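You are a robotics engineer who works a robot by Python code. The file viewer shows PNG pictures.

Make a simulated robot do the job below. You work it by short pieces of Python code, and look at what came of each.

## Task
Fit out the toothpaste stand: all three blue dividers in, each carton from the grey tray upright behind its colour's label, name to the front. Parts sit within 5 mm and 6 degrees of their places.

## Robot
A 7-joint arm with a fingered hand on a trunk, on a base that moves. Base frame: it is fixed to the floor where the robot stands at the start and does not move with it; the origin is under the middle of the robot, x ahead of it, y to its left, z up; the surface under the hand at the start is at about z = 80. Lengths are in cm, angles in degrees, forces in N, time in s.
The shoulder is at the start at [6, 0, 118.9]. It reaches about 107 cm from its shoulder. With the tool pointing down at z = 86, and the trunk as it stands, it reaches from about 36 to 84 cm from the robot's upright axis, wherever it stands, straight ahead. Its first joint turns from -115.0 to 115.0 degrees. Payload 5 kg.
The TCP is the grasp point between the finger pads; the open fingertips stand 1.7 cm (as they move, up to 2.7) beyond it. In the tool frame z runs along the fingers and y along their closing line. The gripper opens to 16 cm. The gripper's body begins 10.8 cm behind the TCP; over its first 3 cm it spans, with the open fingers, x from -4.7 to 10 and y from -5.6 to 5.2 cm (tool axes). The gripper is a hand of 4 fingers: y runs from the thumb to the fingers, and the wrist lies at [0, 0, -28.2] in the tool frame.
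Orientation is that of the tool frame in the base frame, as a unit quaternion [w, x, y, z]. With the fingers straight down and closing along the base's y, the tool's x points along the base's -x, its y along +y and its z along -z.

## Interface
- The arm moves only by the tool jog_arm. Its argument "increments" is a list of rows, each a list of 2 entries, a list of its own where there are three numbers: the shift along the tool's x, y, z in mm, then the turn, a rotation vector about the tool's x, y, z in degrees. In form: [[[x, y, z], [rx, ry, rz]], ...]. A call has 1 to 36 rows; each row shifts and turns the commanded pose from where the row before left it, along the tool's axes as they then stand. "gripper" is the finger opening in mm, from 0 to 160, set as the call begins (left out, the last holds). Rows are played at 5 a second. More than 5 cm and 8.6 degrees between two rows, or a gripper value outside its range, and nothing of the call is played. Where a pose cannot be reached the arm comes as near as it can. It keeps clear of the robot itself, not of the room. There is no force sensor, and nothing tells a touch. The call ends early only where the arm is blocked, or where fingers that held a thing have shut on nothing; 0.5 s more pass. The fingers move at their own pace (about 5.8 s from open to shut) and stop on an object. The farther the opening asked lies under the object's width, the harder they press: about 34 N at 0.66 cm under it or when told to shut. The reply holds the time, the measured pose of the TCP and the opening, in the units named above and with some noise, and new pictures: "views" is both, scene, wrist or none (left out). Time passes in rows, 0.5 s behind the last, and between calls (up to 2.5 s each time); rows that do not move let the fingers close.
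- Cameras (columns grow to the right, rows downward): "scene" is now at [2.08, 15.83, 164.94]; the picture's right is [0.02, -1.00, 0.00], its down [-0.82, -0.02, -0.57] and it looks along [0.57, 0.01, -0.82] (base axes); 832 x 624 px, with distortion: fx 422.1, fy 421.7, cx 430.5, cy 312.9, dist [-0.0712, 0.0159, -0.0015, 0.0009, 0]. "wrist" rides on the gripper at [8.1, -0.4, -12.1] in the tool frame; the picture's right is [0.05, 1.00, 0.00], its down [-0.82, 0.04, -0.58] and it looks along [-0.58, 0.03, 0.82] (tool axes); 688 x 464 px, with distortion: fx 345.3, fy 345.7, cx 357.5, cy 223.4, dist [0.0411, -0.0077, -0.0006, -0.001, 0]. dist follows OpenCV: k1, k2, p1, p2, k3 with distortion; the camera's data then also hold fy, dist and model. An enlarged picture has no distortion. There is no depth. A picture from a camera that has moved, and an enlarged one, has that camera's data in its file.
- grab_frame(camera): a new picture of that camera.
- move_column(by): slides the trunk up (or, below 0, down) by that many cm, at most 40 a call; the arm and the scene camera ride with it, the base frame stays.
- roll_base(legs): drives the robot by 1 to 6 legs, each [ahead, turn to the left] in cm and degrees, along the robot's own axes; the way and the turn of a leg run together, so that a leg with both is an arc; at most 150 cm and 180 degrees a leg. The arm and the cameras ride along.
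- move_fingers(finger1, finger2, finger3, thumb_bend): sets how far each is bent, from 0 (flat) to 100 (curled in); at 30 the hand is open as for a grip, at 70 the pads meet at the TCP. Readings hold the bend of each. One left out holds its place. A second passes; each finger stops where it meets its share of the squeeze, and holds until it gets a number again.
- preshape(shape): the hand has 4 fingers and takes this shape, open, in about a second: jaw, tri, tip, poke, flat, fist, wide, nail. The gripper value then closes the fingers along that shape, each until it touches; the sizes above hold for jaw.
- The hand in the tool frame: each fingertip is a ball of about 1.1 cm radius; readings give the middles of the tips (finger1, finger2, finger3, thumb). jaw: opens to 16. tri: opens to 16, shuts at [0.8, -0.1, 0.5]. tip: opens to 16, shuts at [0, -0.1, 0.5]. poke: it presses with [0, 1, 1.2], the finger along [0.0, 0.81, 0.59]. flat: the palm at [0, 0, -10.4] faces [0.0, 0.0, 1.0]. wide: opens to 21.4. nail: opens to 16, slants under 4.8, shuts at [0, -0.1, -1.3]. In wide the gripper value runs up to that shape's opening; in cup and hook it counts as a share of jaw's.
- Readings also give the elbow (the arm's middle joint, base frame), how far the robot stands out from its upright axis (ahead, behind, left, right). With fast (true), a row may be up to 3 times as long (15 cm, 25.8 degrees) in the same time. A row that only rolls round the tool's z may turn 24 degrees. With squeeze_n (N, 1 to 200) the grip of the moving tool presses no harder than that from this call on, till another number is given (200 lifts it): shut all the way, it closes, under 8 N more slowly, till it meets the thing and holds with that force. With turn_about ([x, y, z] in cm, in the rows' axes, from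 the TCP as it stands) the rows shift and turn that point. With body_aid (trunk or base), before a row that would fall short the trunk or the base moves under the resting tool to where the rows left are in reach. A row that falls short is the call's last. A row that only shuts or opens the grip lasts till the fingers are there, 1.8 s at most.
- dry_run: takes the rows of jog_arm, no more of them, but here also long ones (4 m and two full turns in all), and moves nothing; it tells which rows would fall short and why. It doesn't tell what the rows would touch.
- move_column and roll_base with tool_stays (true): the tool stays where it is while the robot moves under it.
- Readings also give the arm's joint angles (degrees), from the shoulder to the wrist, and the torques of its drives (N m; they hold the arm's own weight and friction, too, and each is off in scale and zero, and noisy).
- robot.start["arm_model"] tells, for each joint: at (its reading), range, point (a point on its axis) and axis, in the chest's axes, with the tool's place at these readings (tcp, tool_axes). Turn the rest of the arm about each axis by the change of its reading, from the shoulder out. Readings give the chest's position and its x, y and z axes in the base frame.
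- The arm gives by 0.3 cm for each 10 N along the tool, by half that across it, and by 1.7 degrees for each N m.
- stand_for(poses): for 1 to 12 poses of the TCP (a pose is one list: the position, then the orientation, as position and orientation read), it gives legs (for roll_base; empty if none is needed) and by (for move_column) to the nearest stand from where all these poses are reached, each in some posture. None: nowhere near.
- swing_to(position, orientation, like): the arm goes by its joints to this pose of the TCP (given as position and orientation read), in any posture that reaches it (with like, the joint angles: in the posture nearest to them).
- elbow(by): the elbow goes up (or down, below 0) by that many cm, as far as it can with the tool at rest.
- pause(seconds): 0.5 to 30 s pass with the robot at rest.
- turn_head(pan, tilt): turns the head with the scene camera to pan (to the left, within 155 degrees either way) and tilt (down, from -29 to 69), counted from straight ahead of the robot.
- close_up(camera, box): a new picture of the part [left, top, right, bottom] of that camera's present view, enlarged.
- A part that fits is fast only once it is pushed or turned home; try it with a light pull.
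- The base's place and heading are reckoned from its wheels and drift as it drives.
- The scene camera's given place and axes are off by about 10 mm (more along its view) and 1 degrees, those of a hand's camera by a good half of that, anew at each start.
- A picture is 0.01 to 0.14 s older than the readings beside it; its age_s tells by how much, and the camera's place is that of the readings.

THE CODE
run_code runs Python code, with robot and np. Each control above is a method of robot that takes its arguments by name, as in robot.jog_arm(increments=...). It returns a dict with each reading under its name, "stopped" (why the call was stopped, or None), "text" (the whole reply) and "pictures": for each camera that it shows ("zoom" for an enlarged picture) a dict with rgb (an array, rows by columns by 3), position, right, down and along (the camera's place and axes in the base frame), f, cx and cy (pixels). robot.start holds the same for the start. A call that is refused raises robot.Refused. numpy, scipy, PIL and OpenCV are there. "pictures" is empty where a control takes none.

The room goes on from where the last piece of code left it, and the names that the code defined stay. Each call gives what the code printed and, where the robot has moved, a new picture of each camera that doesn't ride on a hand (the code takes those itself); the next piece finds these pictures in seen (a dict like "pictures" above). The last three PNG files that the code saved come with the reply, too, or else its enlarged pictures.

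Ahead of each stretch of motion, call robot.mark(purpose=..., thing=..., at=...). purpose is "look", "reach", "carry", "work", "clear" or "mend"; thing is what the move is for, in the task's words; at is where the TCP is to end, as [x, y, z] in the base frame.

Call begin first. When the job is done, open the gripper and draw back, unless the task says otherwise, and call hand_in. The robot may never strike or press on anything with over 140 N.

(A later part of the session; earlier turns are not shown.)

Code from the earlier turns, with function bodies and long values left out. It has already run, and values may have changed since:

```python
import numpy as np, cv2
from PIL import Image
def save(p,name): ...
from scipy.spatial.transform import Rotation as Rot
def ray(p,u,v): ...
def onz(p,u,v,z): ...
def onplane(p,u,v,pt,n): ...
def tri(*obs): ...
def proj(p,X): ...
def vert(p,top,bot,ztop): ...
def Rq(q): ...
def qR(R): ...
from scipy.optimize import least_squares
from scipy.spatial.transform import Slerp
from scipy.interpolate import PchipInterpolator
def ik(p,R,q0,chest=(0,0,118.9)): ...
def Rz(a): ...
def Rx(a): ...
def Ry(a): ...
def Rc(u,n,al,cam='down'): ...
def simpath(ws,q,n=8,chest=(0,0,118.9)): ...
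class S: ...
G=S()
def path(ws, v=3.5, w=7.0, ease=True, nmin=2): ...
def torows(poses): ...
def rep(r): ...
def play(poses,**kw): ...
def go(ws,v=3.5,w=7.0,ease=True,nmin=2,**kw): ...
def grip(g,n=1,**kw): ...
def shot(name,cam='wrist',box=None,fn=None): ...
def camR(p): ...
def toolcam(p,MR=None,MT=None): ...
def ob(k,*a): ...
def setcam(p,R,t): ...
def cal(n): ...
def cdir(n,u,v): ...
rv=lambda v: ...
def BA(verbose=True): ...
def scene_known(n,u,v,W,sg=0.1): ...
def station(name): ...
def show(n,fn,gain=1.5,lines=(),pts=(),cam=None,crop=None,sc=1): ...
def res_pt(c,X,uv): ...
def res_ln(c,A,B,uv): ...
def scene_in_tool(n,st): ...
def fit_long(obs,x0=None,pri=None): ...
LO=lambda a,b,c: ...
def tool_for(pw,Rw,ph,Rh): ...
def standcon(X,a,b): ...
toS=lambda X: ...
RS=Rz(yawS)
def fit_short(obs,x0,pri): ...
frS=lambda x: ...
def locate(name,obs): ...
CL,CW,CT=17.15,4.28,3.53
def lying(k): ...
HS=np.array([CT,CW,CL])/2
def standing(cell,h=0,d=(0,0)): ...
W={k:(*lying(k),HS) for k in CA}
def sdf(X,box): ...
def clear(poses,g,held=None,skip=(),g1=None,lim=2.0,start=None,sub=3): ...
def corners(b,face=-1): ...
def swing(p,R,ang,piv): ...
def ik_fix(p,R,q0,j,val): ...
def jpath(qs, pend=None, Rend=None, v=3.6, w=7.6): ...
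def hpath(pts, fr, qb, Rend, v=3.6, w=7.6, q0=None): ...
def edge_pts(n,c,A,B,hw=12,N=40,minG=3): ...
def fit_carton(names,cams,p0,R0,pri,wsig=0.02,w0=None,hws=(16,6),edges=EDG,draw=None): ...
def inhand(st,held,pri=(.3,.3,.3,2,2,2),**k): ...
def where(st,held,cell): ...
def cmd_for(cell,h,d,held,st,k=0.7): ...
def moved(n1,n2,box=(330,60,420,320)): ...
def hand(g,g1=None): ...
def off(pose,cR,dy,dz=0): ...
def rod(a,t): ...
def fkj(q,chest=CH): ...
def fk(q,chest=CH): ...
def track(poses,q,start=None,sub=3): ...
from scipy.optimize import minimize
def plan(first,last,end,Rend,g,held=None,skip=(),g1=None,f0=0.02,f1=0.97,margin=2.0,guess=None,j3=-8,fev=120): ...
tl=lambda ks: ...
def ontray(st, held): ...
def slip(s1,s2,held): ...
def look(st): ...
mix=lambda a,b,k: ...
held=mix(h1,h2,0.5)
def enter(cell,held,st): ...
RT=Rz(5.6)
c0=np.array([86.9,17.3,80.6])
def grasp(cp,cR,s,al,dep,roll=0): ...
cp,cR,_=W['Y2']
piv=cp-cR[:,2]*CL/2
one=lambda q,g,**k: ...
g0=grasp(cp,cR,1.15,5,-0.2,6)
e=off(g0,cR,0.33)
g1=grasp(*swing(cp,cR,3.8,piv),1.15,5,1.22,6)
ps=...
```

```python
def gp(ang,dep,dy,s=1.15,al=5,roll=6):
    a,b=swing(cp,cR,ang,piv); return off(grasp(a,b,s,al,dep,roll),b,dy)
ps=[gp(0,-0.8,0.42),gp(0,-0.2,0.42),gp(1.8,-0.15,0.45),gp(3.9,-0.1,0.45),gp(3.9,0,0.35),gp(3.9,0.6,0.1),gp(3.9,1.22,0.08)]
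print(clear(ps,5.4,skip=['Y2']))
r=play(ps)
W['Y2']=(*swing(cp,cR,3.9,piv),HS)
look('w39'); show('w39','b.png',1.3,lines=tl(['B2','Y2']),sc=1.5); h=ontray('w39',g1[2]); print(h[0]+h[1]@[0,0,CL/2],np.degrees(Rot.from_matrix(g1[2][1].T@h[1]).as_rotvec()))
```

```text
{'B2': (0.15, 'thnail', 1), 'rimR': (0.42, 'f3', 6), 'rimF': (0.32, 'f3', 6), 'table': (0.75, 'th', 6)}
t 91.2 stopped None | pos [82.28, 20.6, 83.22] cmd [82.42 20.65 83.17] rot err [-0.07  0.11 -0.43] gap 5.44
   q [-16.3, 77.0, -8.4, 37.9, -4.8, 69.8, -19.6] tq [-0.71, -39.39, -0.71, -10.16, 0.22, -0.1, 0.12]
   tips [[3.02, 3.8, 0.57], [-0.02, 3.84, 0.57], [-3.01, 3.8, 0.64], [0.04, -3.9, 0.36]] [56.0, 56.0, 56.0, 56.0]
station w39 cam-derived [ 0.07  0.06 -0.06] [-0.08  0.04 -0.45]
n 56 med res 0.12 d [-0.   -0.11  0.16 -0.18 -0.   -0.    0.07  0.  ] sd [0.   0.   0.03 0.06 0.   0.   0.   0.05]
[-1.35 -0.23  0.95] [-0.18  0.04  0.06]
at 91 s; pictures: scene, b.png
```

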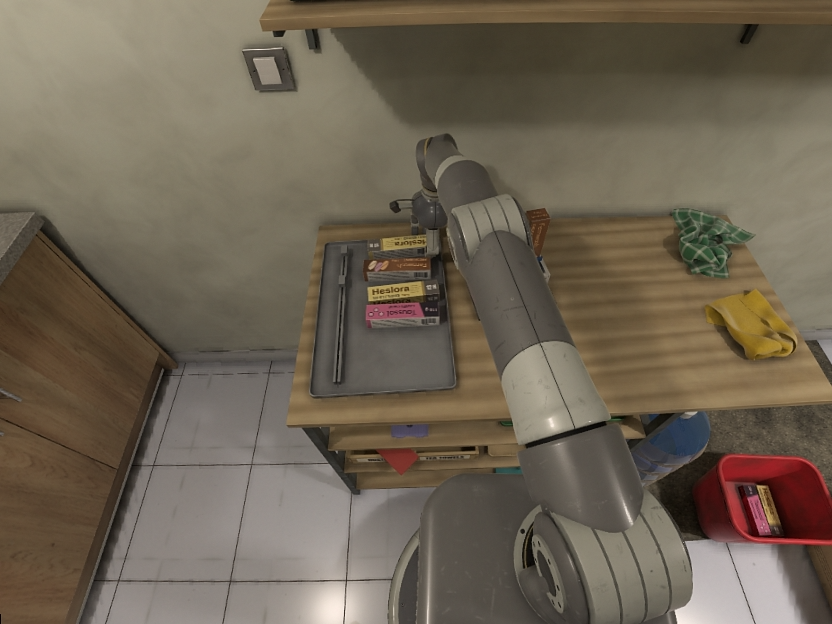

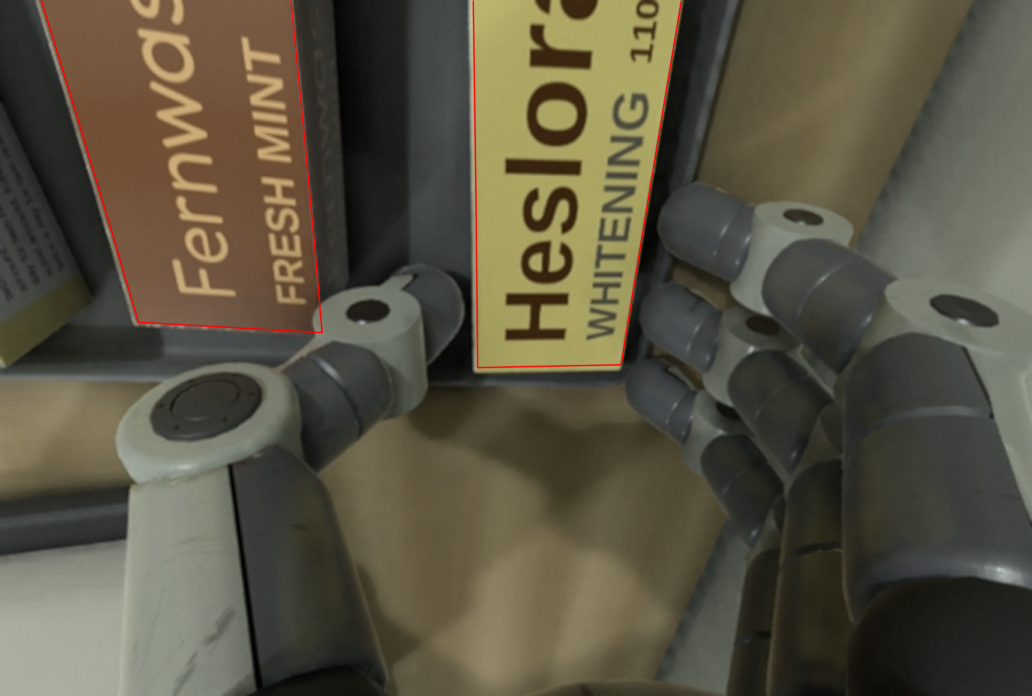

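```python
r=grip(35,squeeze_n=28)
look('w40'); held=ontray('w40',h)
robot.mark(purpose='carry',thing='yellow Heslora carton',at=tool_for(*standing('RM',2.9),*held)[0].tolist())
r=go([(G.p+[-0.2,0,5],None)],v=1.6)
look('w41'); h1=slip('w40','w41',held)
Image.fromarray(np.vstack([show('w40',None,1.3),show('w41',None,1.3)])).save('a.png'); shot('s41','scene',[350,190,470,290],fn='b.png');
```

```text
t 92.7 stopped None | pos [82.32, 20.58, 83.2] cmd [82.42 20.65 83.17] rot err [-0.07  0.1  -0.34] gap 3.9
   q [-16.3, 77.0, -8.4, 38.0, -4.8, 69.7, -19.6] tq [-1.41, -38.79, -0.82, -10.13, 0.35, 0.24, 0.15]
   tips [[3.01, 2.96, 0.6], [-0.05, 3.14, 0.65], [-3.0, 2.71, 0.53], [-0.03, -3.0, 0.27]] [60.0, 60.0, 62.0, 61.0]
station w40 cam-derived [ 0.1   0.04 -0.08] [-0.12 -0.02 -0.38]
n 31 med res 1.93 d [-0.    0.07  0.08  0.31  0.   -0.   -0.08  0.  ] sd [0.   0.01 0.03 0.17 0.   0.   0.01 0.05]
t 94.2 stopped None | pos [82.13, 20.57, 88.04] cmd [82.22 20.65 88.17] rot err [-0.14  0.02 -0.51] gap 3.83
   q [-16.8, 71.7, -8.8, 41.0, -5.9, 72.6, -20.4] tq [-0.6, -39.18, -1.49, -11.33, 0.23, 0.06, 0.09]
   tips [[2.99, 3.0, 0.68], [-0.05, 3.14, 0.65], [-2.96, 2.5, 0.53], [-0.03, -3.0, 0.27]] [60.0, 60.0, 63.0, 60.0]
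station w41 cam-derived [-0.13  0.09  0.09] [-0.24  0.07 -0.4 ]
slip n 81 [ 0.27  0.03  0.01  0.21 -1.92  1.07] sd [0.01 0.   0.   0.02 0.08 0.15] res 0.25
at 94 s; pictures: scene, a.png, b.png
```

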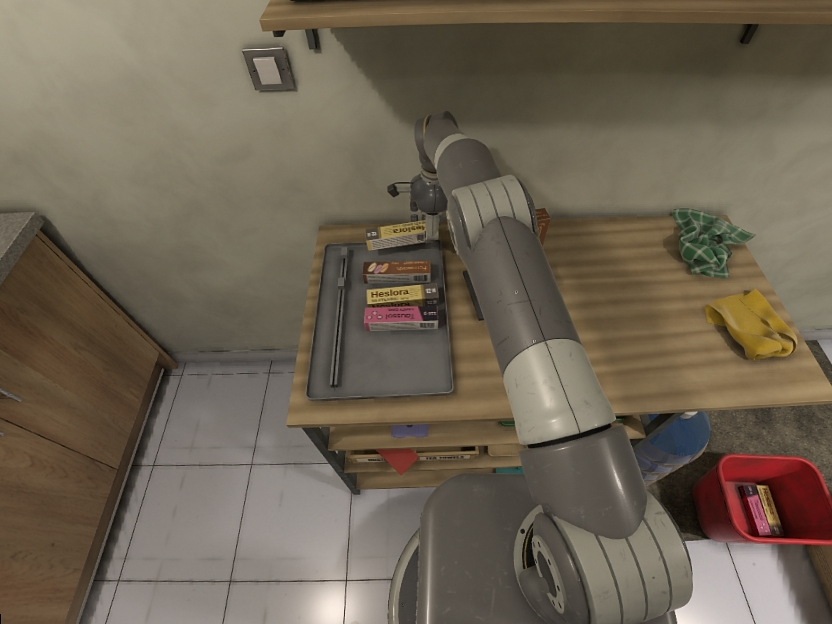

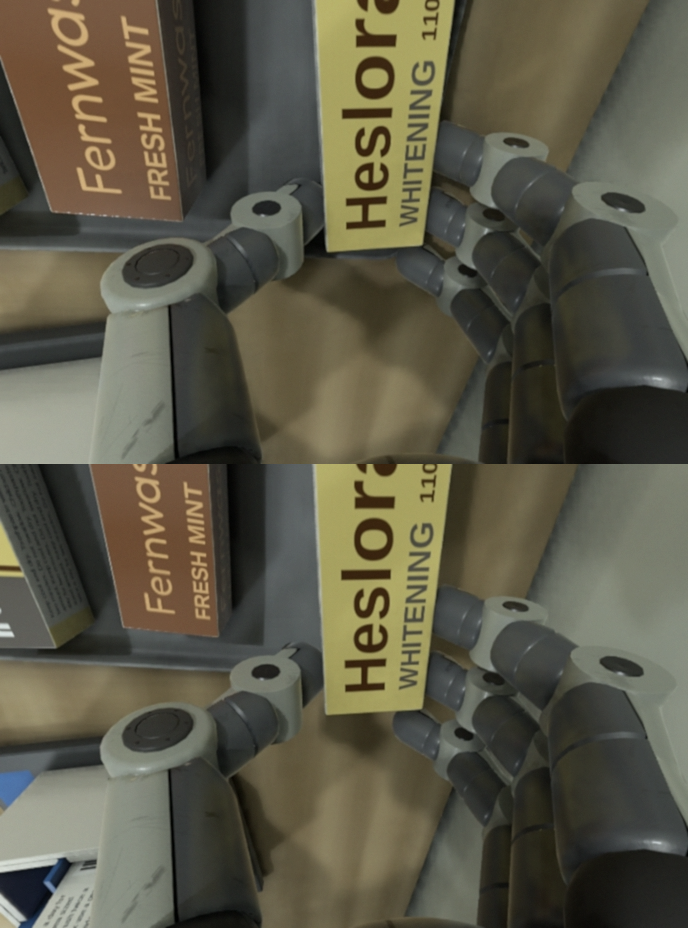

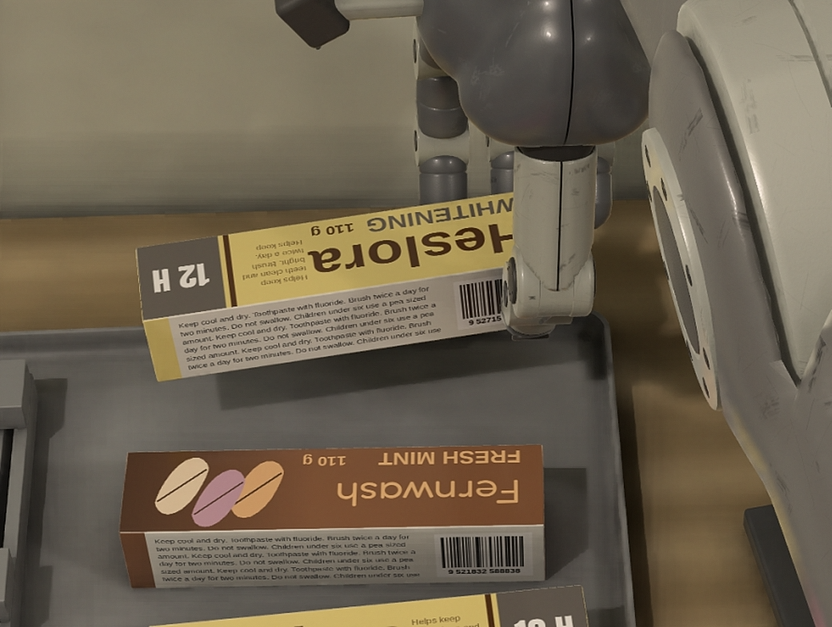

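```python
shot('s41b','scene',[295,235,470,405],fn='b.png')
for zz in (81.3,81.8,82.3):
    A=[onz(cal('w9c'),0,152,zz),onz(cal('w9c'),320,366,zz)]; B=[onz(cal('w38'),100/1.5,353/1.5,zz),onz(cal('w38'),560/1.5,343/1.5,zz)]
    print(zz,[((x-c0)@RT)[1].round(2) for x in A+B])
h2=inhand('w41',h1,wsig=0.03,w0=4.37,hws=(24,8))
held=h2; del W['Y2']
ph,Rh=tool_for(*standing('RM',7.9,(-4.6,0)),*held); print(ph,Rh[:,2])
ps=plan(G.p+[-0.8,0,3],ph+RS@[-1.5,2.5,1.3],ph,Rh,4.0,held,f0=0.03,f1=0.9,margin=2.2,guess=[0,40,0,130,5,-90,-70.],j3=-12,fev=200)
for p,R in ps: print(p,(R@held[1])[:,2])
```

```text
81.3 [np.float64(0.28), np.float64(0.25), np.float64(0.31), np.float64(0.2)]
81.8 [np.float64(0.26), np.float64(0.24), np.float64(0.62), np.float64(0.51)]
82.3 [np.float64(0.25), np.float64(0.23), np.float64(0.93), np.float64(0.82)]
station w41 cam-derived [-0.13  0.09  0.09] [-0.24  0.07 -0.4 ]
n 58 med res 0.24 d [-0.07 -0.08  0.03 -3.34  1.24 -0.74  0.    0.  ] sd [0.09 0.02 0.06 0.09 0.35 0.53 0.03 0.05]
[ 66.6   -1.08 107.88] [ 0.94  0.34 -0.09]
x [-2.3  -1.45  2.25  0.52  4.29] rows 21 mid [ 64.13   6.08 108.94] 
 qmax [  5.65  71.7   -7.55 141.84  -4.85  72.6  -20.4 ] qmin [-21.44   8.64 -13.42  41.   -13.48 -97.02 -45.89] 
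 dq [ 4.34  7.97  2.4  11.54  1.43 11.91  2.93] end [  5.65  35.32 -12.29 135.48  -7.09 -97.02 -45.89]
 clear {'B2': (2.56, 'carton', 0), 'shelf': (2.84, 'wrist', 6), 'RL': (1.29, 'carton', 20), 'd1': (1.37, 'carton', 20), 'd2': (1.37, 'carton', 20), 'RR': (1.29, 'carton', 20), 'dL': (2.84, 'carton', 20)}
  every row is in reach
[81.96 20.65 89.34] [ 0.21 -0.98  0.02]
[81.16 20.63 91.77] [ 0.24 -0.97  0.04]
[79.44 19.96 94.64] [ 0.28 -0.96  0.08]
[77.46 18.75 97.14] [ 0.32 -0.94  0.12]
[75.38 17.25 99.4 ] [ 0.37 -0.92  0.17]
[ 73.25  15.56 101.47] [ 0.41 -0.89  0.22]
[ 71.12  13.72 103.39] [ 0.45 -0.85  0.28]
[ 68.99  11.74 105.19] [ 0.49 -0.8   0.34]
[ 66.91   9.64 106.85] [ 0.53 -0.74  0.41]
[ 65.22   7.69 108.14] [ 0.55 -0.68  0.49]
[ 64.13   6.08 108.94] [ 0.56 -0.61  0.56]
[ 63.78   4.94 109.19] [ 0.56 -0.53  0.64]
[ 63.8    4.15 109.19] [ 0.54 -0.46  0.71]
[ 63.86   3.52 109.19] [ 0.5  -0.38  0.78]
[ 63.96   2.98 109.19] [ 0.45 -0.31  0.84]
[ 64.09   2.45 109.19] [ 0.39 -0.24  0.89]
[ 64.27   1.87 109.19] [ 0.31 -0.18  0.93]
[ 64.48   1.17 109.19] [ 0.22 -0.11  0.97]
[ 65.07   0.27 108.89] [ 0.13 -0.06  0.99]
[ 66.07  -0.62 108.23] [ 0.04 -0.02  1.  ]
[ 66.6   -1.08 107.88] [ 0. -0.  1.]
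at 94 s; pictures: scene, b.png, a.png
```

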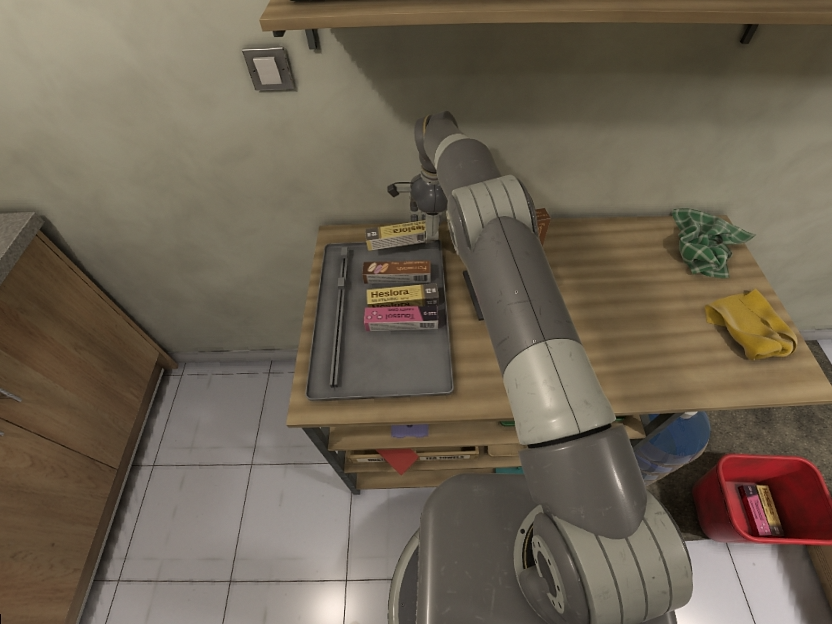

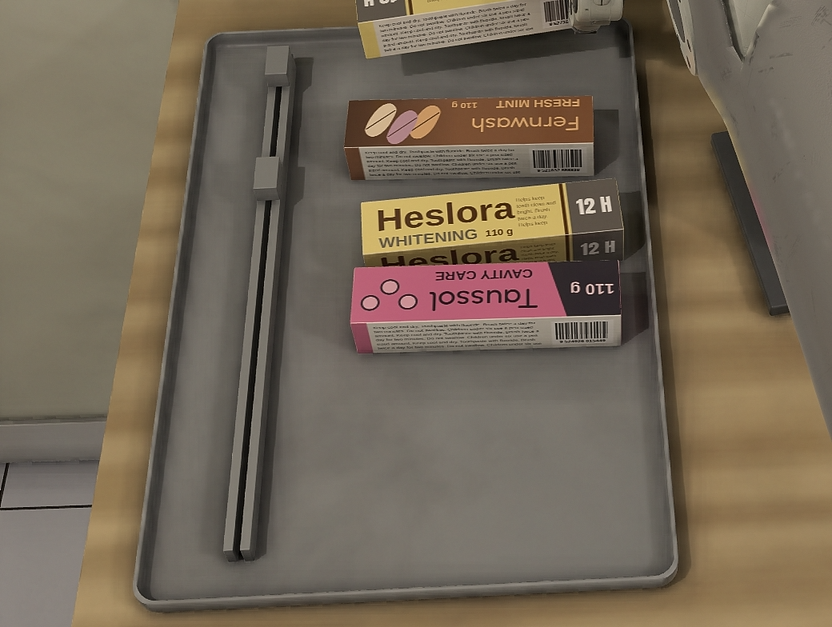

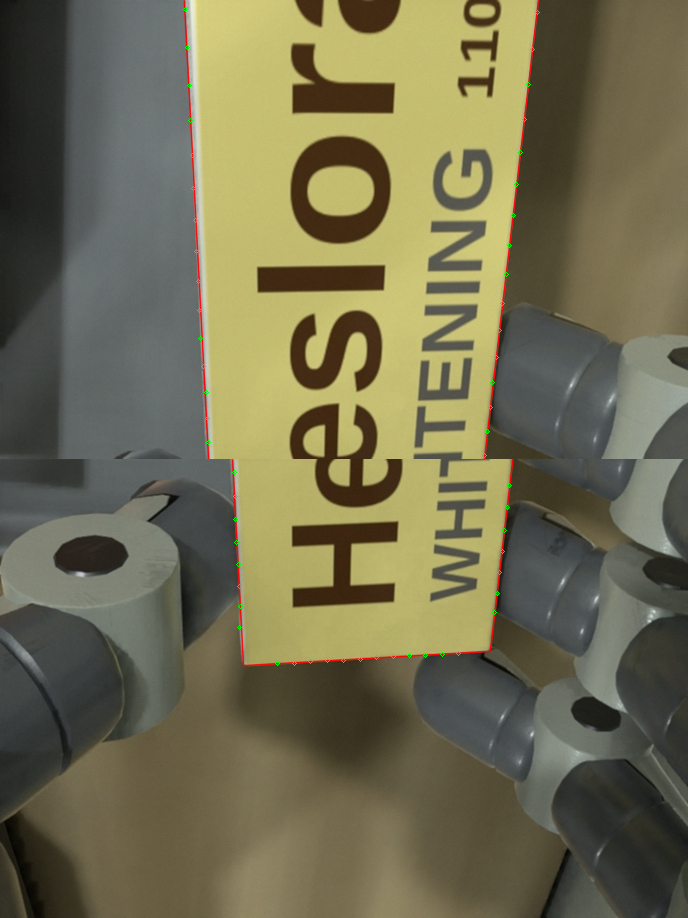

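```python
W['shelf']=(np.array([81,-10,139.5]),Rz(3.9),np.array([15,56,4.5]))
ps=plan(G.p+[-2,0,2],ph+RS@[-1.2,2.0,1.0],ph,Rh,4.0,held,f0=0.03,f1=0.9,margin=2.2,guess=[0,40,0,130,5,-90,-70.],j3=-12,fev=300)
for p,R in ps: print(p,p-28.2*R[:,2])
```

```text
x [-1.34  0.16  1.38 -0.64  0.97] rows 19 mid [ 66.61   9.43 106.07] 
 qmax [-16.8   71.7   -8.55 142.12  12.46  72.6   -2.92] qmin [ -67.91   25.03  -66.11   41.    -20.49 -116.    -20.4 ] 
 dq [ 9.18  8.32 11.02 13.05  4.49 14.27  3.28] end [ -28.2    49.04  -48.31  135.47   12.46 -116.    -14.69]
 clear {'B2': (2.17, 'carton', 0), 'RL': (1.29, 'carton', 18), 'd1': (1.37, 'carton', 18), 'd2': (1.37, 'carton', 18), 'RR': (1.29, 'carton', 18), 'dL': (2.84, 'carton', 18)}
  every row is in reach
[81.34 20.65 89.03] [ 78.29  18.04 116.95]
[79.52 20.61 90.92] [ 75.11  18.65 118.7 ]
[77.18 20.   93.45] [ 70.73  18.99 120.88]
[74.95 18.9  95.92] [ 66.41  18.79 122.79]
[72.82 17.48 98.32] [ 62.15  18.17 124.41]
[ 70.81  15.8  100.63] [ 57.93  17.17 125.68]
[ 69.08  14.03 102.68] [ 54.03  15.84 126.46]
[ 67.8   12.34 104.28] [ 50.72  14.33 126.63]
[ 67.1   10.86 105.29] [ 48.14  12.75 126.08]
[ 66.61   9.43 106.07] [ 45.93  10.94 125.18]
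[ 66.17   7.98 106.78] [ 43.95   8.84 124.13]
[ 65.79   6.55 107.42] [ 42.23   6.49 122.91]
[ 65.48   5.13 107.96] [ 40.78   3.94 121.52]
[ 65.23   3.76 108.39] [ 39.64   1.21 119.96]
[ 65.06   2.45 108.69] [ 38.82  -1.62 118.21]
[ 64.96   1.22 108.86] [ 38.36  -4.5  116.27]
[ 65.13   0.1  108.78] [ 38.45  -7.37 114.04]
[ 66.07  -0.7  108.22] [ 39.54  -9.59 111.73]
[ 66.6   -1.08 107.88] [ 40.21 -10.68 110.51]
at 94 s; pictures: scene
```

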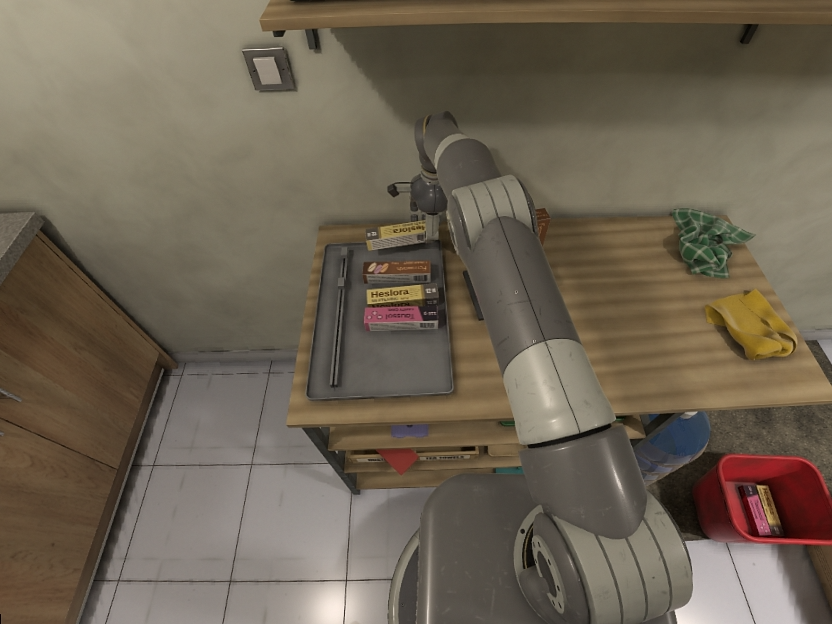

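```python
def plan(first,last,end,Rend,g,held=None,skip=(),g1=None,f0=0.02,f1=0.97,margin=2.0,guess=None,j3=-8,fev=150,starts=([0.7,0,0.7,0,0],)):
    q0=np.array(G.last['joint angles']); guess=np.array(guess,float)
    def make(x):
        qb,_=ik_fix(end,Rend,guess,2,j3+10*x[4])
        return hpath([first,(first+last)/2+4*x[:3],last,end],[f0,float(np.clip(0.5+0.12*x[3],0.2,0.8)),f1,1],qb,Rend)
    def cost(x):
        ps=make(x); Q=np.vstack([q0,track(ps,q0)]); dq=np.diff(Q,axis=0)
        pl=np.array([G.p]+[p for p,_ in ps]); i0=int(np.argmin(np.linalg.norm(pl-first,axis=1))); i1=int(np.argmin(np.linalg.norm(pl-last,axis=1)))
        c=clear(ps[i0:i1],g,held,skip,g1,lim=margin,start=ps[i0-1],sub=1)
        return np.linalg.norm(dq,axis=1).sum()+2.5*np.linalg.norm(np.diff(pl,axis=0),axis=1).sum()+3*np.abs(dq).max()+2*max(0,Q[:,3].max()-139)**2+0.7*abs(Q[-1,2]-j3)+60*sum(margin-v[0] for v in c.values())
    s=min([minimize(cost,np.array(x0,float),method='Nelder-Mead',options=dict(maxfev=fev,initial_simplex=np.vstack([x0,np.array(x0)+0.7*np.eye(5)]))) for x0 in starts],key=lambda s:s.fun)
    ps=make(s.x); Q=np.vstack([q0,track(ps,q0)])
    print('x',s.x,'cost',round(s.fun),'rows',len(ps),'mid',ps[len(ps)//2][0],'\n qmax',Q.max(0),'qmin',Q.min(0),'\n dq',np.abs(np.diff(Q,axis=0)).max(0),'end',Q[-1])
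    print(' clear',clear(ps,g,held,skip,g1,lim=3)); print(' ',robot.dry_run(increments=torows(ps))['text'].split('\n')[0]); return ps
ps=plan(G.p+[-2,0,2],ph+RS@[-1.2,2.0,1.0],ph,Rh,4.0,held,f0=0.03,f1=0.9,margin=2.2,guess=[0,40,0,130,5,-90,-70.],j3=-12,fev=200,starts=([-2,-1,1.3,0.3,4.3],[-1.5,-0.3,1.2,-0.3,4.5]))
for p,R in ps: print(p,p-28.2*R[:,2])
```

```text
x [-1.26  0.15  1.56  1.15  5.47] cost 372 rows 19 mid [ 68.33  12.57 104.81] 
 qmax [  5.93  71.7   -5.49 140.21  -3.65  72.6  -20.34] qmin [-21.35  16.25 -14.06  41.   -15.6  -96.89 -46.08] 
 dq [ 3.56  8.36  1.8  12.58  2.92 12.58  2.19] end [  5.93  35.28 -12.   135.48  -7.19 -96.89 -46.08]
 clear {'B2': (2.26, 'carton', 0), 'shelf': (2.36, 'wrist', 5), 'RL': (1.29, 'carton', 18), 'd1': (1.37, 'carton', 18), 'd2': (1.37, 'carton', 18), 'RR': (1.29, 'carton', 18), 'dL': (2.84, 'carton', 18)}
  every row is in reach
[81.33 20.65 89.04] [ 78.51  17.87 116.96]
[79.51 20.63 90.97] [ 75.8   18.1  118.81]
[77.2  20.26 93.62] [ 71.81  18.14 121.22]
[75.11 19.45 96.15] [ 67.74  17.67 123.31]
[73.47 18.45 98.2 ] [ 64.13  16.8  124.76]
[72.13 17.36 99.91] [ 60.85  15.65 125.7 ]
[ 70.99  16.21 101.38] [ 57.8   14.27 126.23]
[ 70.    15.03 102.66] [ 54.93  12.71 126.38]
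[ 69.13  13.81 103.8 ] [ 52.23  11.   126.2 ]
[ 68.33  12.57 104.81] [ 49.69   9.17 125.7 ]
[ 67.6   11.29 105.71] [ 47.33   7.24 124.9 ]
[ 66.88   9.56 106.58] [ 45.12   4.8  123.87]
[ 66.18   7.21 107.42] [ 43.1    1.7  122.66]
[ 65.57   4.69 108.14] [ 41.37  -1.6  121.17]
[ 65.14   2.41 108.65] [ 40.03  -4.67 119.35]
[ 64.95   0.75 108.88] [ 39.16  -7.13 117.13]
[ 65.33  -0.26 108.67] [ 39.11  -8.93 114.39]
[ 66.13  -0.86 108.19] [ 39.76 -10.15 111.85]
[ 66.6   -1.08 107.88] [ 40.21 -10.68 110.51]
at 94 s; pictures: scene
```

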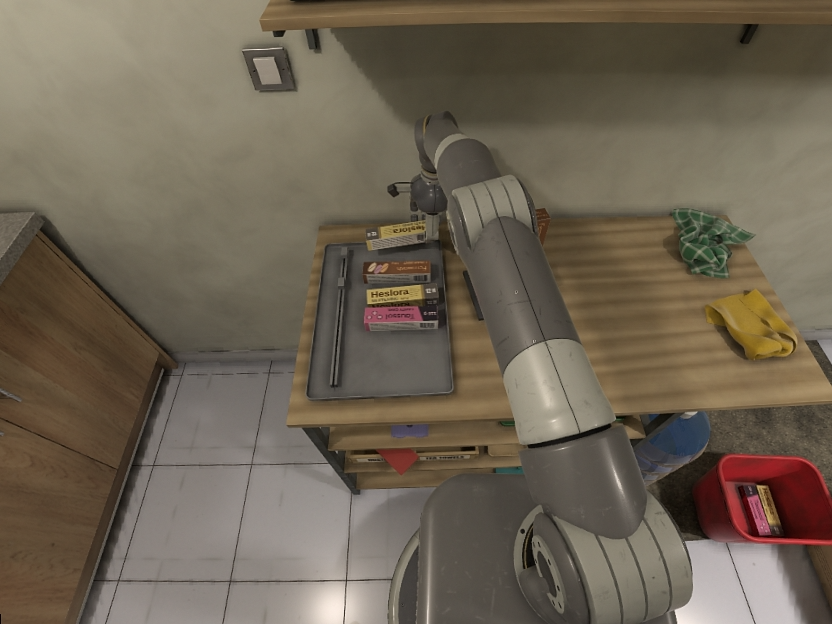

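```python
def resample(ps,n):
    A=[(G.p,G.R)]+list(ps); T=np.arange(len(A)); f=PchipInterpolator(T,np.array([a for a,_ in A])); sl=Slerp(T,Rot.from_matrix([b for _,b in A]))
    return [(f(t),sl(t).as_matrix()) for t in np.linspace(0,T[-1],n+1)[1:]]
r=play(resample(ps,23))
look('w42'); h1=slip('w41','w42',held); h2=inhand('w42',h1,wsig=0.001,w0=4.37)
where('w42',held,'RM'); where('w42',h1,'RM'); where('w42',h2,'RM'); show('w42','b.png'); shot('s42','scene',[450,170,590,320],fn='c.png');
```

```text
t 99.3 stopped None | pos [66.45, -1.02, 107.98] cmd [ 66.6   -1.08 107.88] rot err [-0.04  0.22 -0.45] gap 3.85
   q [3.8, 35.2, -13.8, 135.9, -6.0, -97.4, -45.1] tq [0.37, -23.5, -1.33, -4.13, 0.55, -1.39, 0.19]
   tips [[2.98, 2.88, 0.59], [-0.05, 3.14, 0.65], [-3.02, 2.42, 0.39], [0.02, -3.04, 0.42]] [61.0, 60.0, 63.0, 60.0]
station w42 cam-derived [-0.02  0.06  0.02] [-0.01  0.13 -0.37]
slip n 87 [-0.32 -0.09 -0.03 -0.29  2.57  0.06] sd [0.01 0.   0.   0.02 0.06 0.11] res 0.15
station w42 cam-derived [-0.02  0.06  0.02] [-0.01  0.13 -0.37]
n 58 med res 0.46 d [ 0.19  0.05  0.06  0.36 -1.08 -0.65 -0.    0.  ] sd [0.04 0.02 0.04 0.12 0.43 0.53 0.   0.05]
bottom off [-4.68  0.05  7.94] tilt [ 0.01  0.12 -0.27]
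bottom off [-5.39 -0.08  7.92] tilt [-0.27  2.69 -0.21]
bottom off [-5.03  0.02  7.96] tilt [ 0.07  1.61 -0.86]
at 99 s; pictures: scene, a.png, b.png, c.png
```

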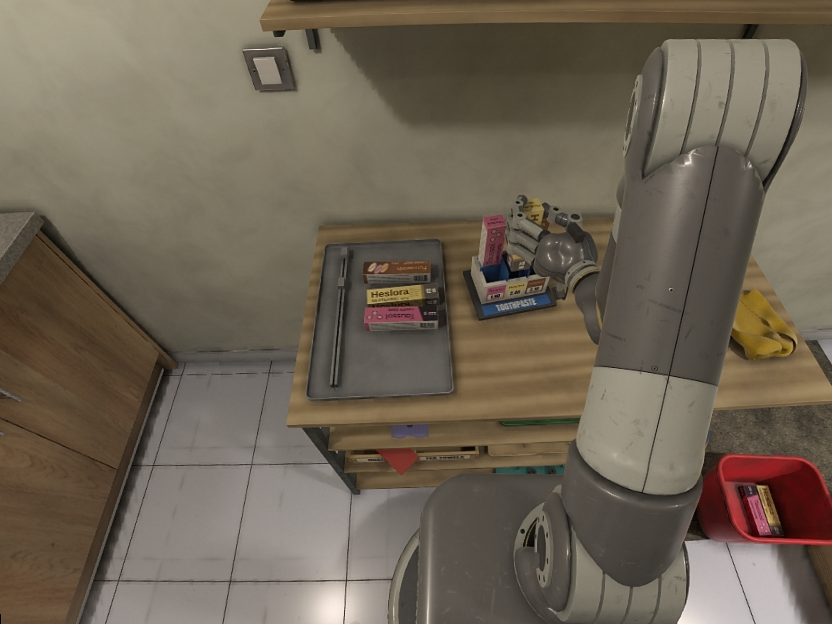

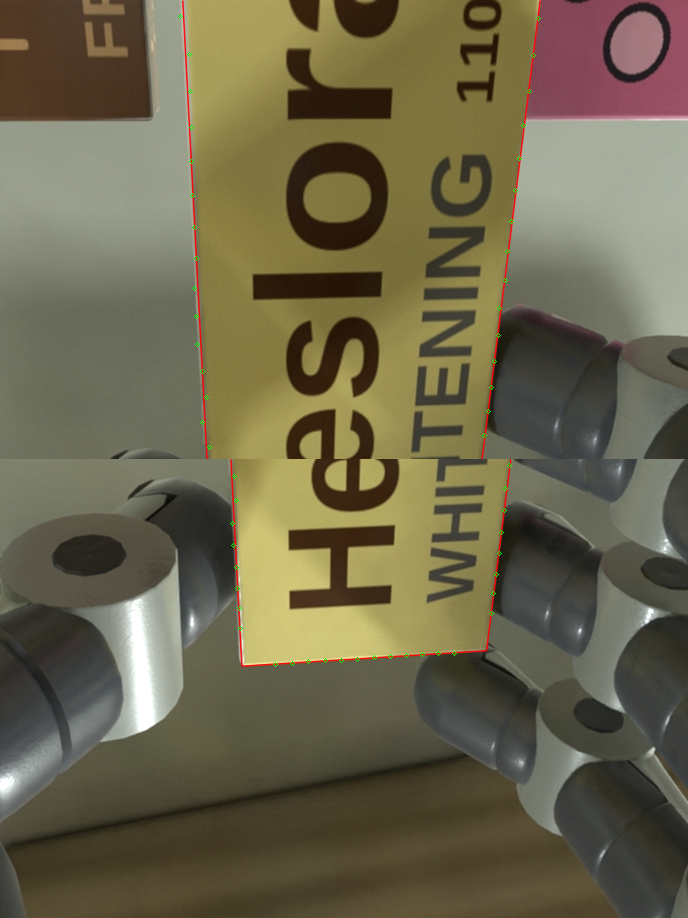

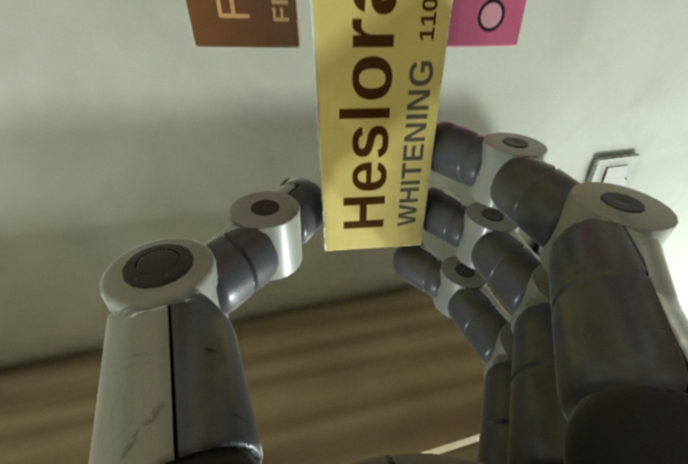

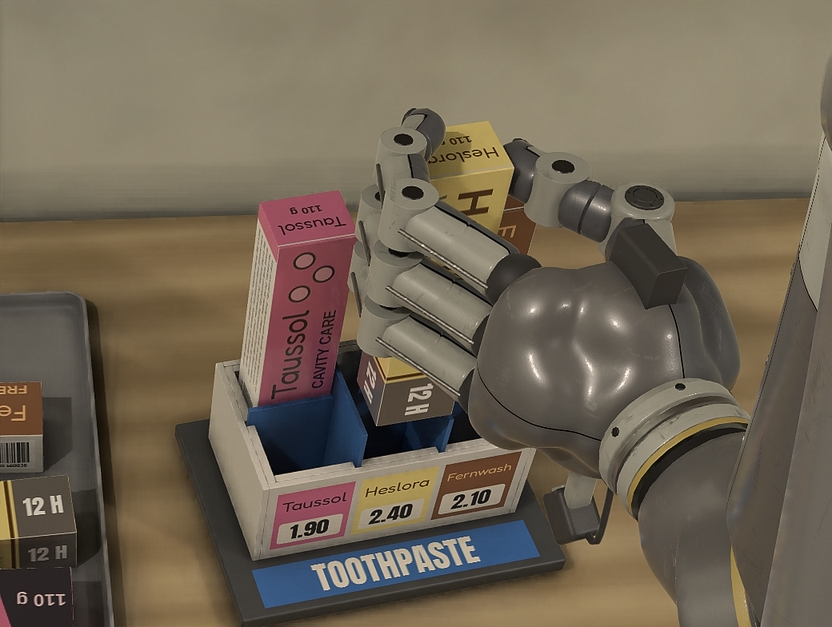

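```python
def with_scene(st,sn,held,obs,sig=(.06,.03,.08,.25,.8,.6)):
    sc=scene_in_tool(sn,st); piv=np.array([0,0,3.5])
    def pose(x): R=held[1]@rv(x[3:6]); return held[0]+held[1]@(piv+x[:3])-R@piv,R
    def f(x):
        p,R=pose(x); return np.r_[np.concatenate([proj(sc,p+R@(np.array([CT,4.35,CL])/2*m))[0]+x[6:]-uv for m,uv in obs])/1.2,x/np.r_[sig,2,2]]
    print('before',f(np.zeros(8))[:-8]*1.2); s=least_squares(f,np.zeros(8)); print('d',s.x,'res',s.fun[:-8]*1.2); return pose(s.x)
held=with_scene('w42','s42',mix(h1,h2,0.7),[([-1,1,-1],(377,425)),([-1,-1,-1],(451,414)),([-1,-1,1],(514,170)),([1,-1,1],(488,122))])
where('w42',held,'RM')
c=cal('w42'); print('neighbour top corners',[toS(onplane(c,*q,frS([0.33,0,0]),RS[:,0])) for q in [(196,46),(298,46),(519,45)]])
for h in (6.3,6.0,5.7):
    q=tool_for(*standing('RM',h),*held); print(h,[one(q,3.9,g1=g).get('RL') for g in (3.9,7,11,16)])
for h in (3.2,3.0,2.8):
    q=tool_for(*standing('RM',h),*held); print(h,one(q,3.9,g1=16),one(q,5.0,g1=16))
```

```text
before [ -1.73  -4.24   0.03  -6.    -1.41 -11.36  -1.73  -9.6 ]
d [-0.06 -0.   -0.14 -0.11 -0.95 -0.21  1.35  5.02] res [-1.31  0.95  0.4  -0.67  0.12 -1.36  0.3  -0.73]
bottom off [-5.01 -0.03  7.81] tilt [-0.15  0.98 -0.88]
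neighbour top corners [array([ 0.33, -7.16, 13.52]), array([ 0.33, -2.88, 13.49]), array([ 0.33,  7.25, 13.52])]
6.3 [None, None, None, None]
6.0 [(0.78, 'f1'), (0.86, 'f1'), (0.96, 'f1'), None]
5.7 [(0.48, 'f1'), (0.56, 'f1'), (0.66, 'f1'), None]
3.2 {'RL': (0.58, 'f1'), 'RR': (0.45, 'th')} {'RL': (0.58, 'f1'), 'RR': (0.41, 'th')}
3.0 {'RL': (0.58, 'f1'), 'RR': (0.25, 'th')} {'RL': (0.58, 'f1'), 'RR': (0.21, 'th')}
2.8 {'RL': (0.56, 'f2'), 'RR': (0.05, 'th')} {'RL': (0.58, 'f1'), 'RR': (0.01, 'th')}
at 99 s; pictures: none, as the robot has not moved
```

```python
for k in ('RL','RR'): W[k]=(W[k][0]+[0,0,0.22],W[k][1],HS)
ps=[cmd_for('RM',h,d,held,'w42') for h,d in ((7.8,(-4.3,0)),(7.8,(-3,0)),(7.7,(-1.6,0)),(7.55,(-0.5,0)),(7.2,(0.1,0)),(6.7,(0.2,0)),(6.2,(0.2,0)),(5.8,(0.2,0)))]
print(clear(ps,3.9,held,lim=1))
r=play(ps); look('w43'); h1=slip('w42','w43',held); where('w43',h1,'RM')
if np.linalg.norm(h1[0]-held[0])<0.25:
    rep(robot.move_fingers(finger1=24))
    look('w44'); h1=slip('w42','w44',held); where('w44',h1,'RM'); show('w44','a.png')
shot('s44','scene',[450,170,590,320],fn='c.png');
```

```text
{'RR': (0.68, 'carton', 7), 'RL': (0.33, 'f1', 7), 'd2': (0.17, 'carton', 7), 'd1': (0.24, 'carton', 7), 'dL': (0.78, 'carton', 7)}
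t 101.2 stopped None | pos [71.36, 0.04, 105.78] cmd [ 71.37   0.11 105.87] rot err [-0.31 -0.15 -0.29] gap 3.85
   q [3.1, 41.5, -11.8, 127.4, -4.5, -95.6, -45.3] tq [-0.28, -26.61, -1.27, -4.89, 0.58, -1.55, 0.14]
   tips [[2.98, 2.88, 0.59], [-0.05, 3.14, 0.65], [-3.02, 2.42, 0.39], [0.02, -3.04, 0.42]] [61.0, 60.0, 63.0, 60.0]
station w43 cam-derived [-0.02  0.09 -0.15] [-0.29  0.01 -0.33]
slip n 94 [-0.01 -0.   -0.   -0.02  0.11 -0.01] sd [0.01 0.   0.   0.02 0.06 0.1 ] res 0.03
bottom off [ 0.22 -0.11  5.7 ] tilt [-0.24  0.03 -0.02]
t 102.4 stopped None | pos [71.38, -0.0, 105.8] cmd [ 71.37   0.11 105.87] rot err [-0.   -0.01 -0.13] gap 8.98
   q [3.2, 41.5, -11.6, 127.3, -4.4, -95.8, -45.0] tq [-1.22, -25.94, -0.81, -4.73, 0.33, -1.52, 0.21]
   tips [[3.04, 7.13, 0.67], [-0.11, 3.32, 0.63], [-3.02, 2.42, 0.39], [0.04, -2.92, 0.22]] [39.0, 59.0, 63.0, 61.0]
station w44 cam-derived [-0.01 -0.03 -0.12] [-0.05 -0.02 -0.22]
slip n 56 [-0.06  0.25 -0.    0.28  0.08 -0.79] sd [0.02 0.   0.01 0.03 0.1  0.12] res 0.16
bottom off [0.18 0.2  5.72] tilt [ 0.26 -0.   -0.71]
at 102 s; pictures: scene, a.png, c.png
```

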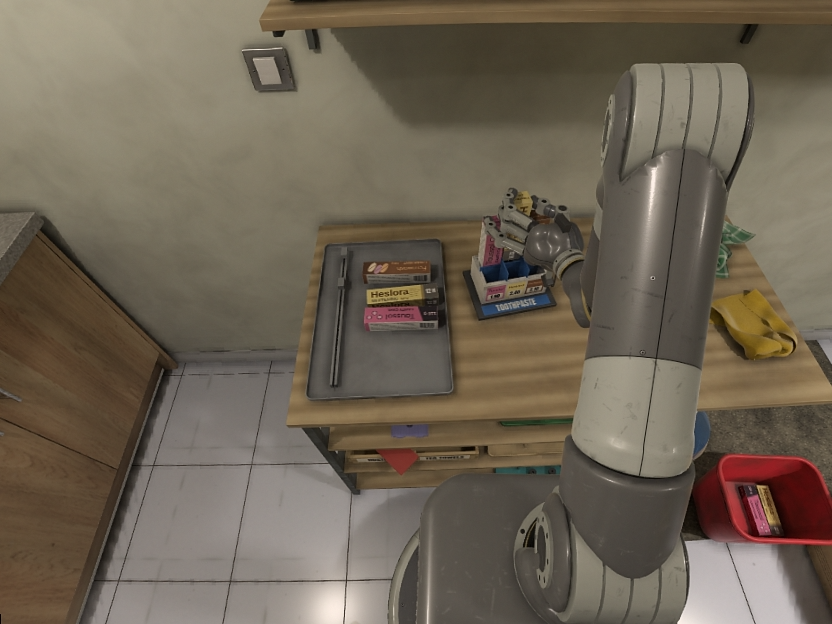

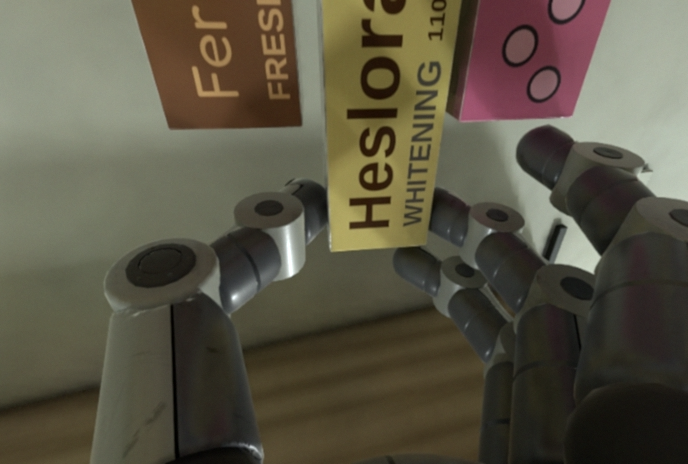

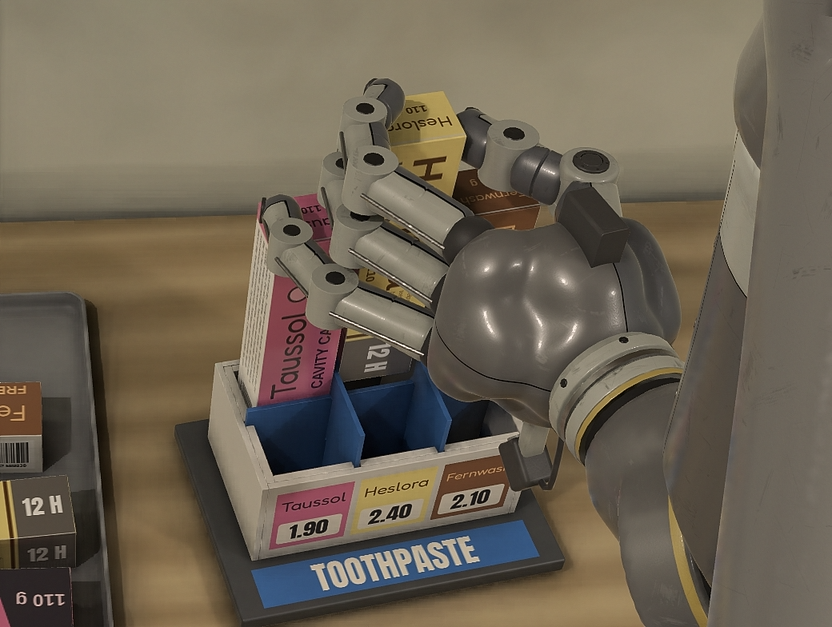

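```python
look('w45'); h1=slip('w42','w45',held); where('w45',h1,'RM'); show('w45','a.png'); shot('s45','scene',[470,180,570,290],fn='c.png');
```

```text
station w45 cam-derived [-0.01 -0.03 -0.12] [-0.05 -0.02 -0.22]
slip n 56 [-0.06  0.25 -0.    0.28  0.09 -0.78] sd [0.02 0.   0.01 0.03 0.1  0.12] res 0.16
bottom off [0.18 0.2  5.72] tilt [ 0.26  0.   -0.71]
at 102 s; pictures: a.png, c.png
```

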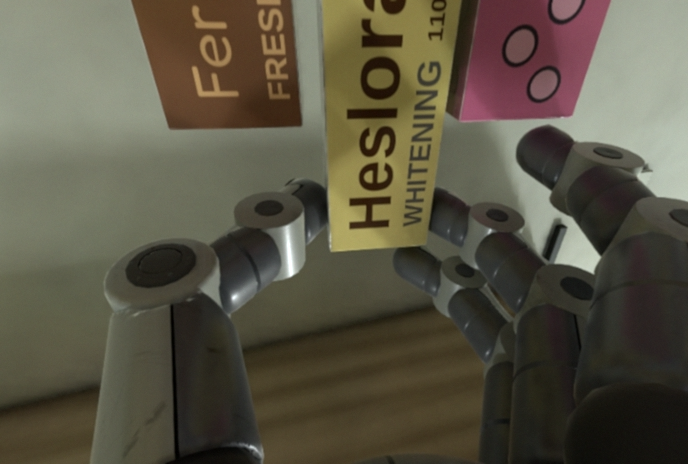

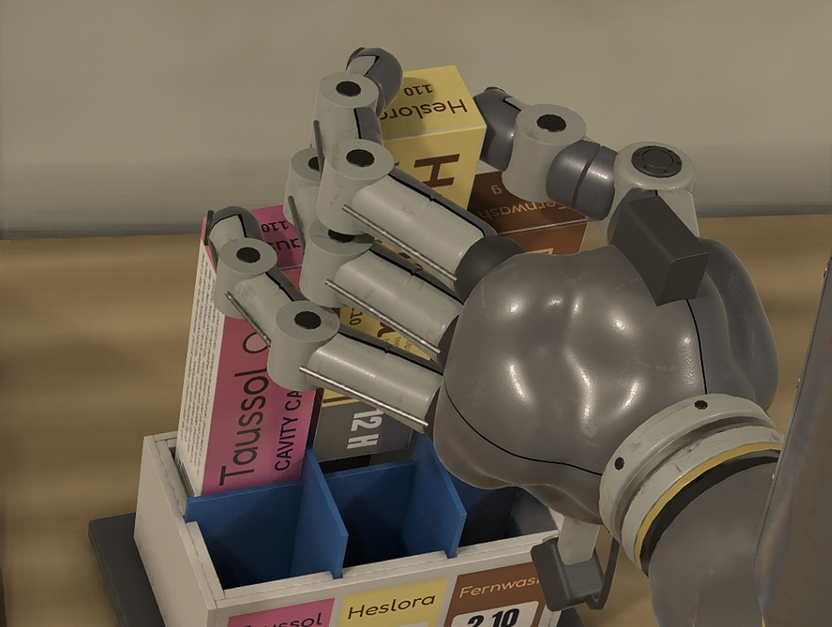

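```python
held=h1
r=play([cmd_for('RM',5.8,(0.15,0),held,'w45')])
if r['fingertips'][0][1]>8.7:
    ps=[cmd_for('RM',h,d,held,'w45') for h,d in ((5.4,(0.15,0)),(4.8,(0.12,0)),(4.35,(-0.04,0)),(3.9,(-0.04,0)),(3.5,(-0.04,0)),(3.15,(-0.02,0)))]
    r=play(ps)
look('w46'); h1=slip('w45','w46',held); where('w46',h1,'RM'); show('w46','a.png'); shot('s46','scene',[470,180,570,290],fn='c.png');
```

```text
t 102.9 stopped None | pos [71.26, -0.03, 105.86] cmd [ 71.39  -0.05 105.94] rot err [ 0.11  0.1  -0.15] gap 9.08
   q [3.5, 41.5, -12.1, 127.0, -5.9, -95.9, -44.6] tq [-0.25, -26.94, -1.19, -4.49, 0.54, -1.45, 0.19]
   tips [[3.0, 7.27, 0.65], [-0.11, 3.32, 0.63], [-3.02, 2.42, 0.39], [0.04, -2.92, 0.22]] [39.0, 59.0, 63.0, 61.0]
station w46 cam-derived [-0.17  0.03 -0.1 ] [-0.02  0.06 -0.09]
slip n 92 [ 0.03  0.08  0.    0.6  -0.22 -0.2 ] sd [0.01 0.   0.   0.02 0.06 0.1 ] res 0.11
bottom off [0.13 0.26 5.79] tilt [ 0.65 -0.18 -0.2 ]
at 103 s; pictures: scene, a.png, c.png
```

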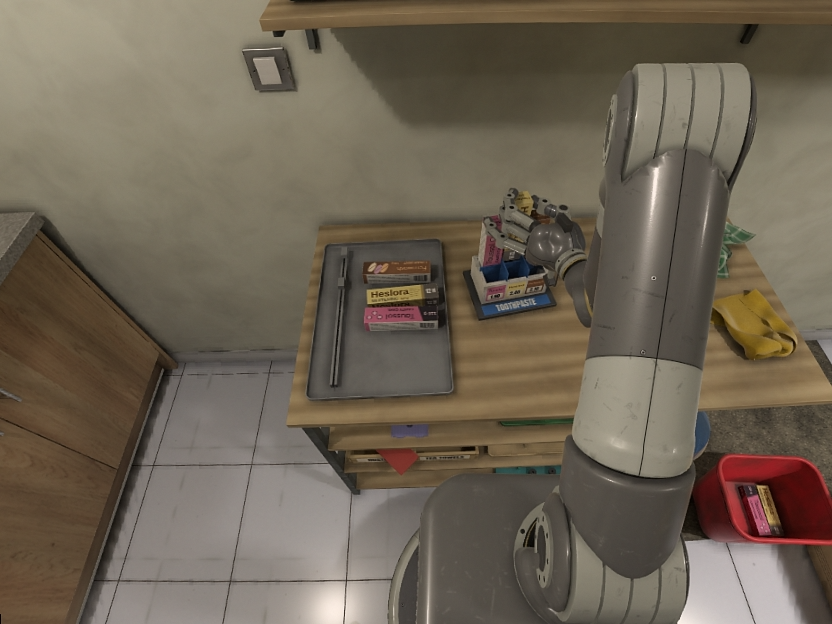

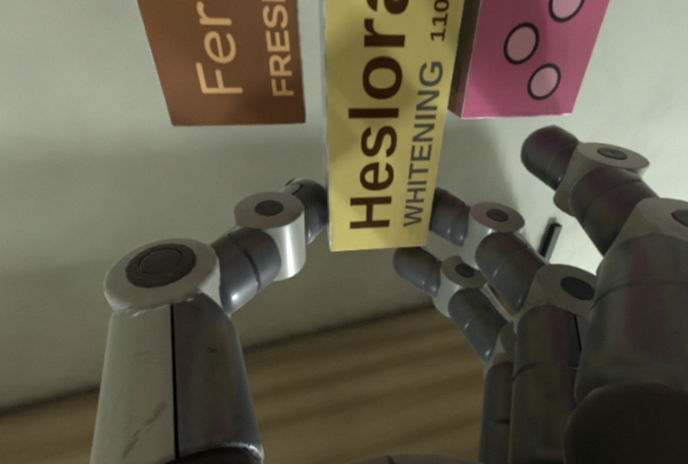

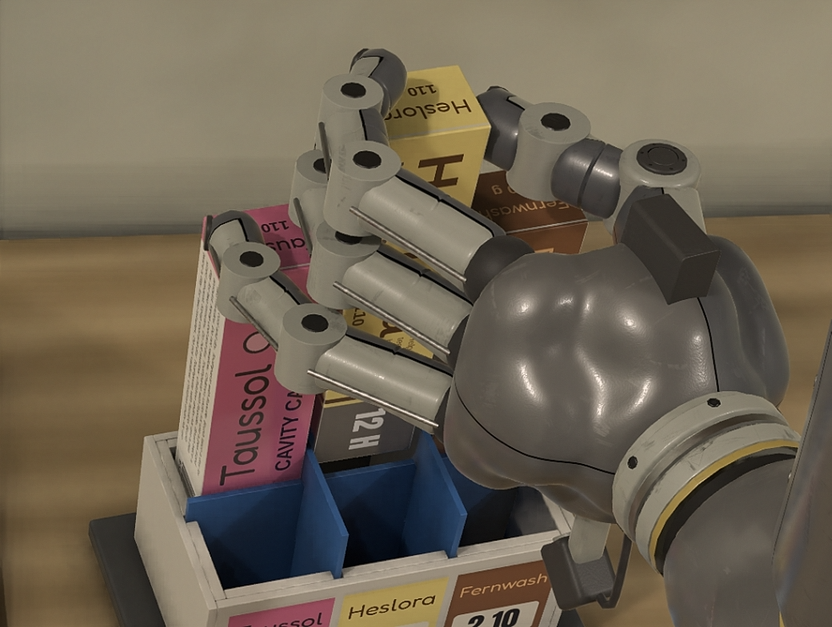

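```python
r=robot.move_fingers(finger1=22); rep(r)
held=(h1[0],h1[1])
if r['fingertips'][0][1]>8.7:
    ps=[cmd_for('RM',h,d,held,'w46') for h,d in ((5.4,(0.15,0)),(4.8,(0.12,0)),(4.35,(-0.04,0)),(3.9,(-0.04,0)),(3.5,(-0.04,0)),(3.15,(-0.02,0)))]
    r=play(ps)
look('w47'); h1=slip('w46','w47',held); where('w47',h1,'RM'); show('w47','a.png'); shot('s47','scene',[470,180,570,290],fn='c.png');
```

```text
t 103.8 stopped None | pos [71.27, -0.02, 105.87] cmd [ 71.39  -0.05 105.94] rot err [ 0.11  0.1  -0.15] gap 10.52
   q [3.5, 41.5, -12.1, 127.0, -5.9, -95.9, -44.6] tq [-0.35, -26.31, -1.08, -4.55, 0.55, -1.45, 0.12]
   tips [[3.0, 8.83, 0.63], [-0.11, 3.32, 0.63], [-3.02, 2.42, 0.39], [0.04, -2.92, 0.22]] [32.0, 59.0, 63.0, 61.0]
t 105.4 stopped None | pos [71.27, -0.22, 103.3] cmd [ 71.29  -0.15 103.3 ] rot err [ 0.23 -0.11 -0.2 ] gap 10.78
   q [4.6, 45.3, -11.0, 125.8, -4.3, -98.4, -45.6] tq [-1.09, -26.6, -0.73, -4.07, 0.51, -1.57, 0.12]
   tips [[2.98, 9.01, 0.49], [-0.11, 3.32, 0.63], [-3.02, 2.42, 0.39], [0.04, -2.92, 0.22]] [31.0, 59.0, 63.0, 61.0]
station w47 cam-derived [-0.06 -0.08 -0.02] [ 0.25  0.05 -0.26]
slip n 93 [ 0.01  0.02  0.    0.1  -0.05 -0.06] sd [0.01 0.   0.   0.02 0.06 0.1 ] res 0.04
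bottom off [ 0.05 -0.    3.19] tilt [ 0.22 -0.14 -0.16]
at 105 s; pictures: scene, a.png, c.png
```

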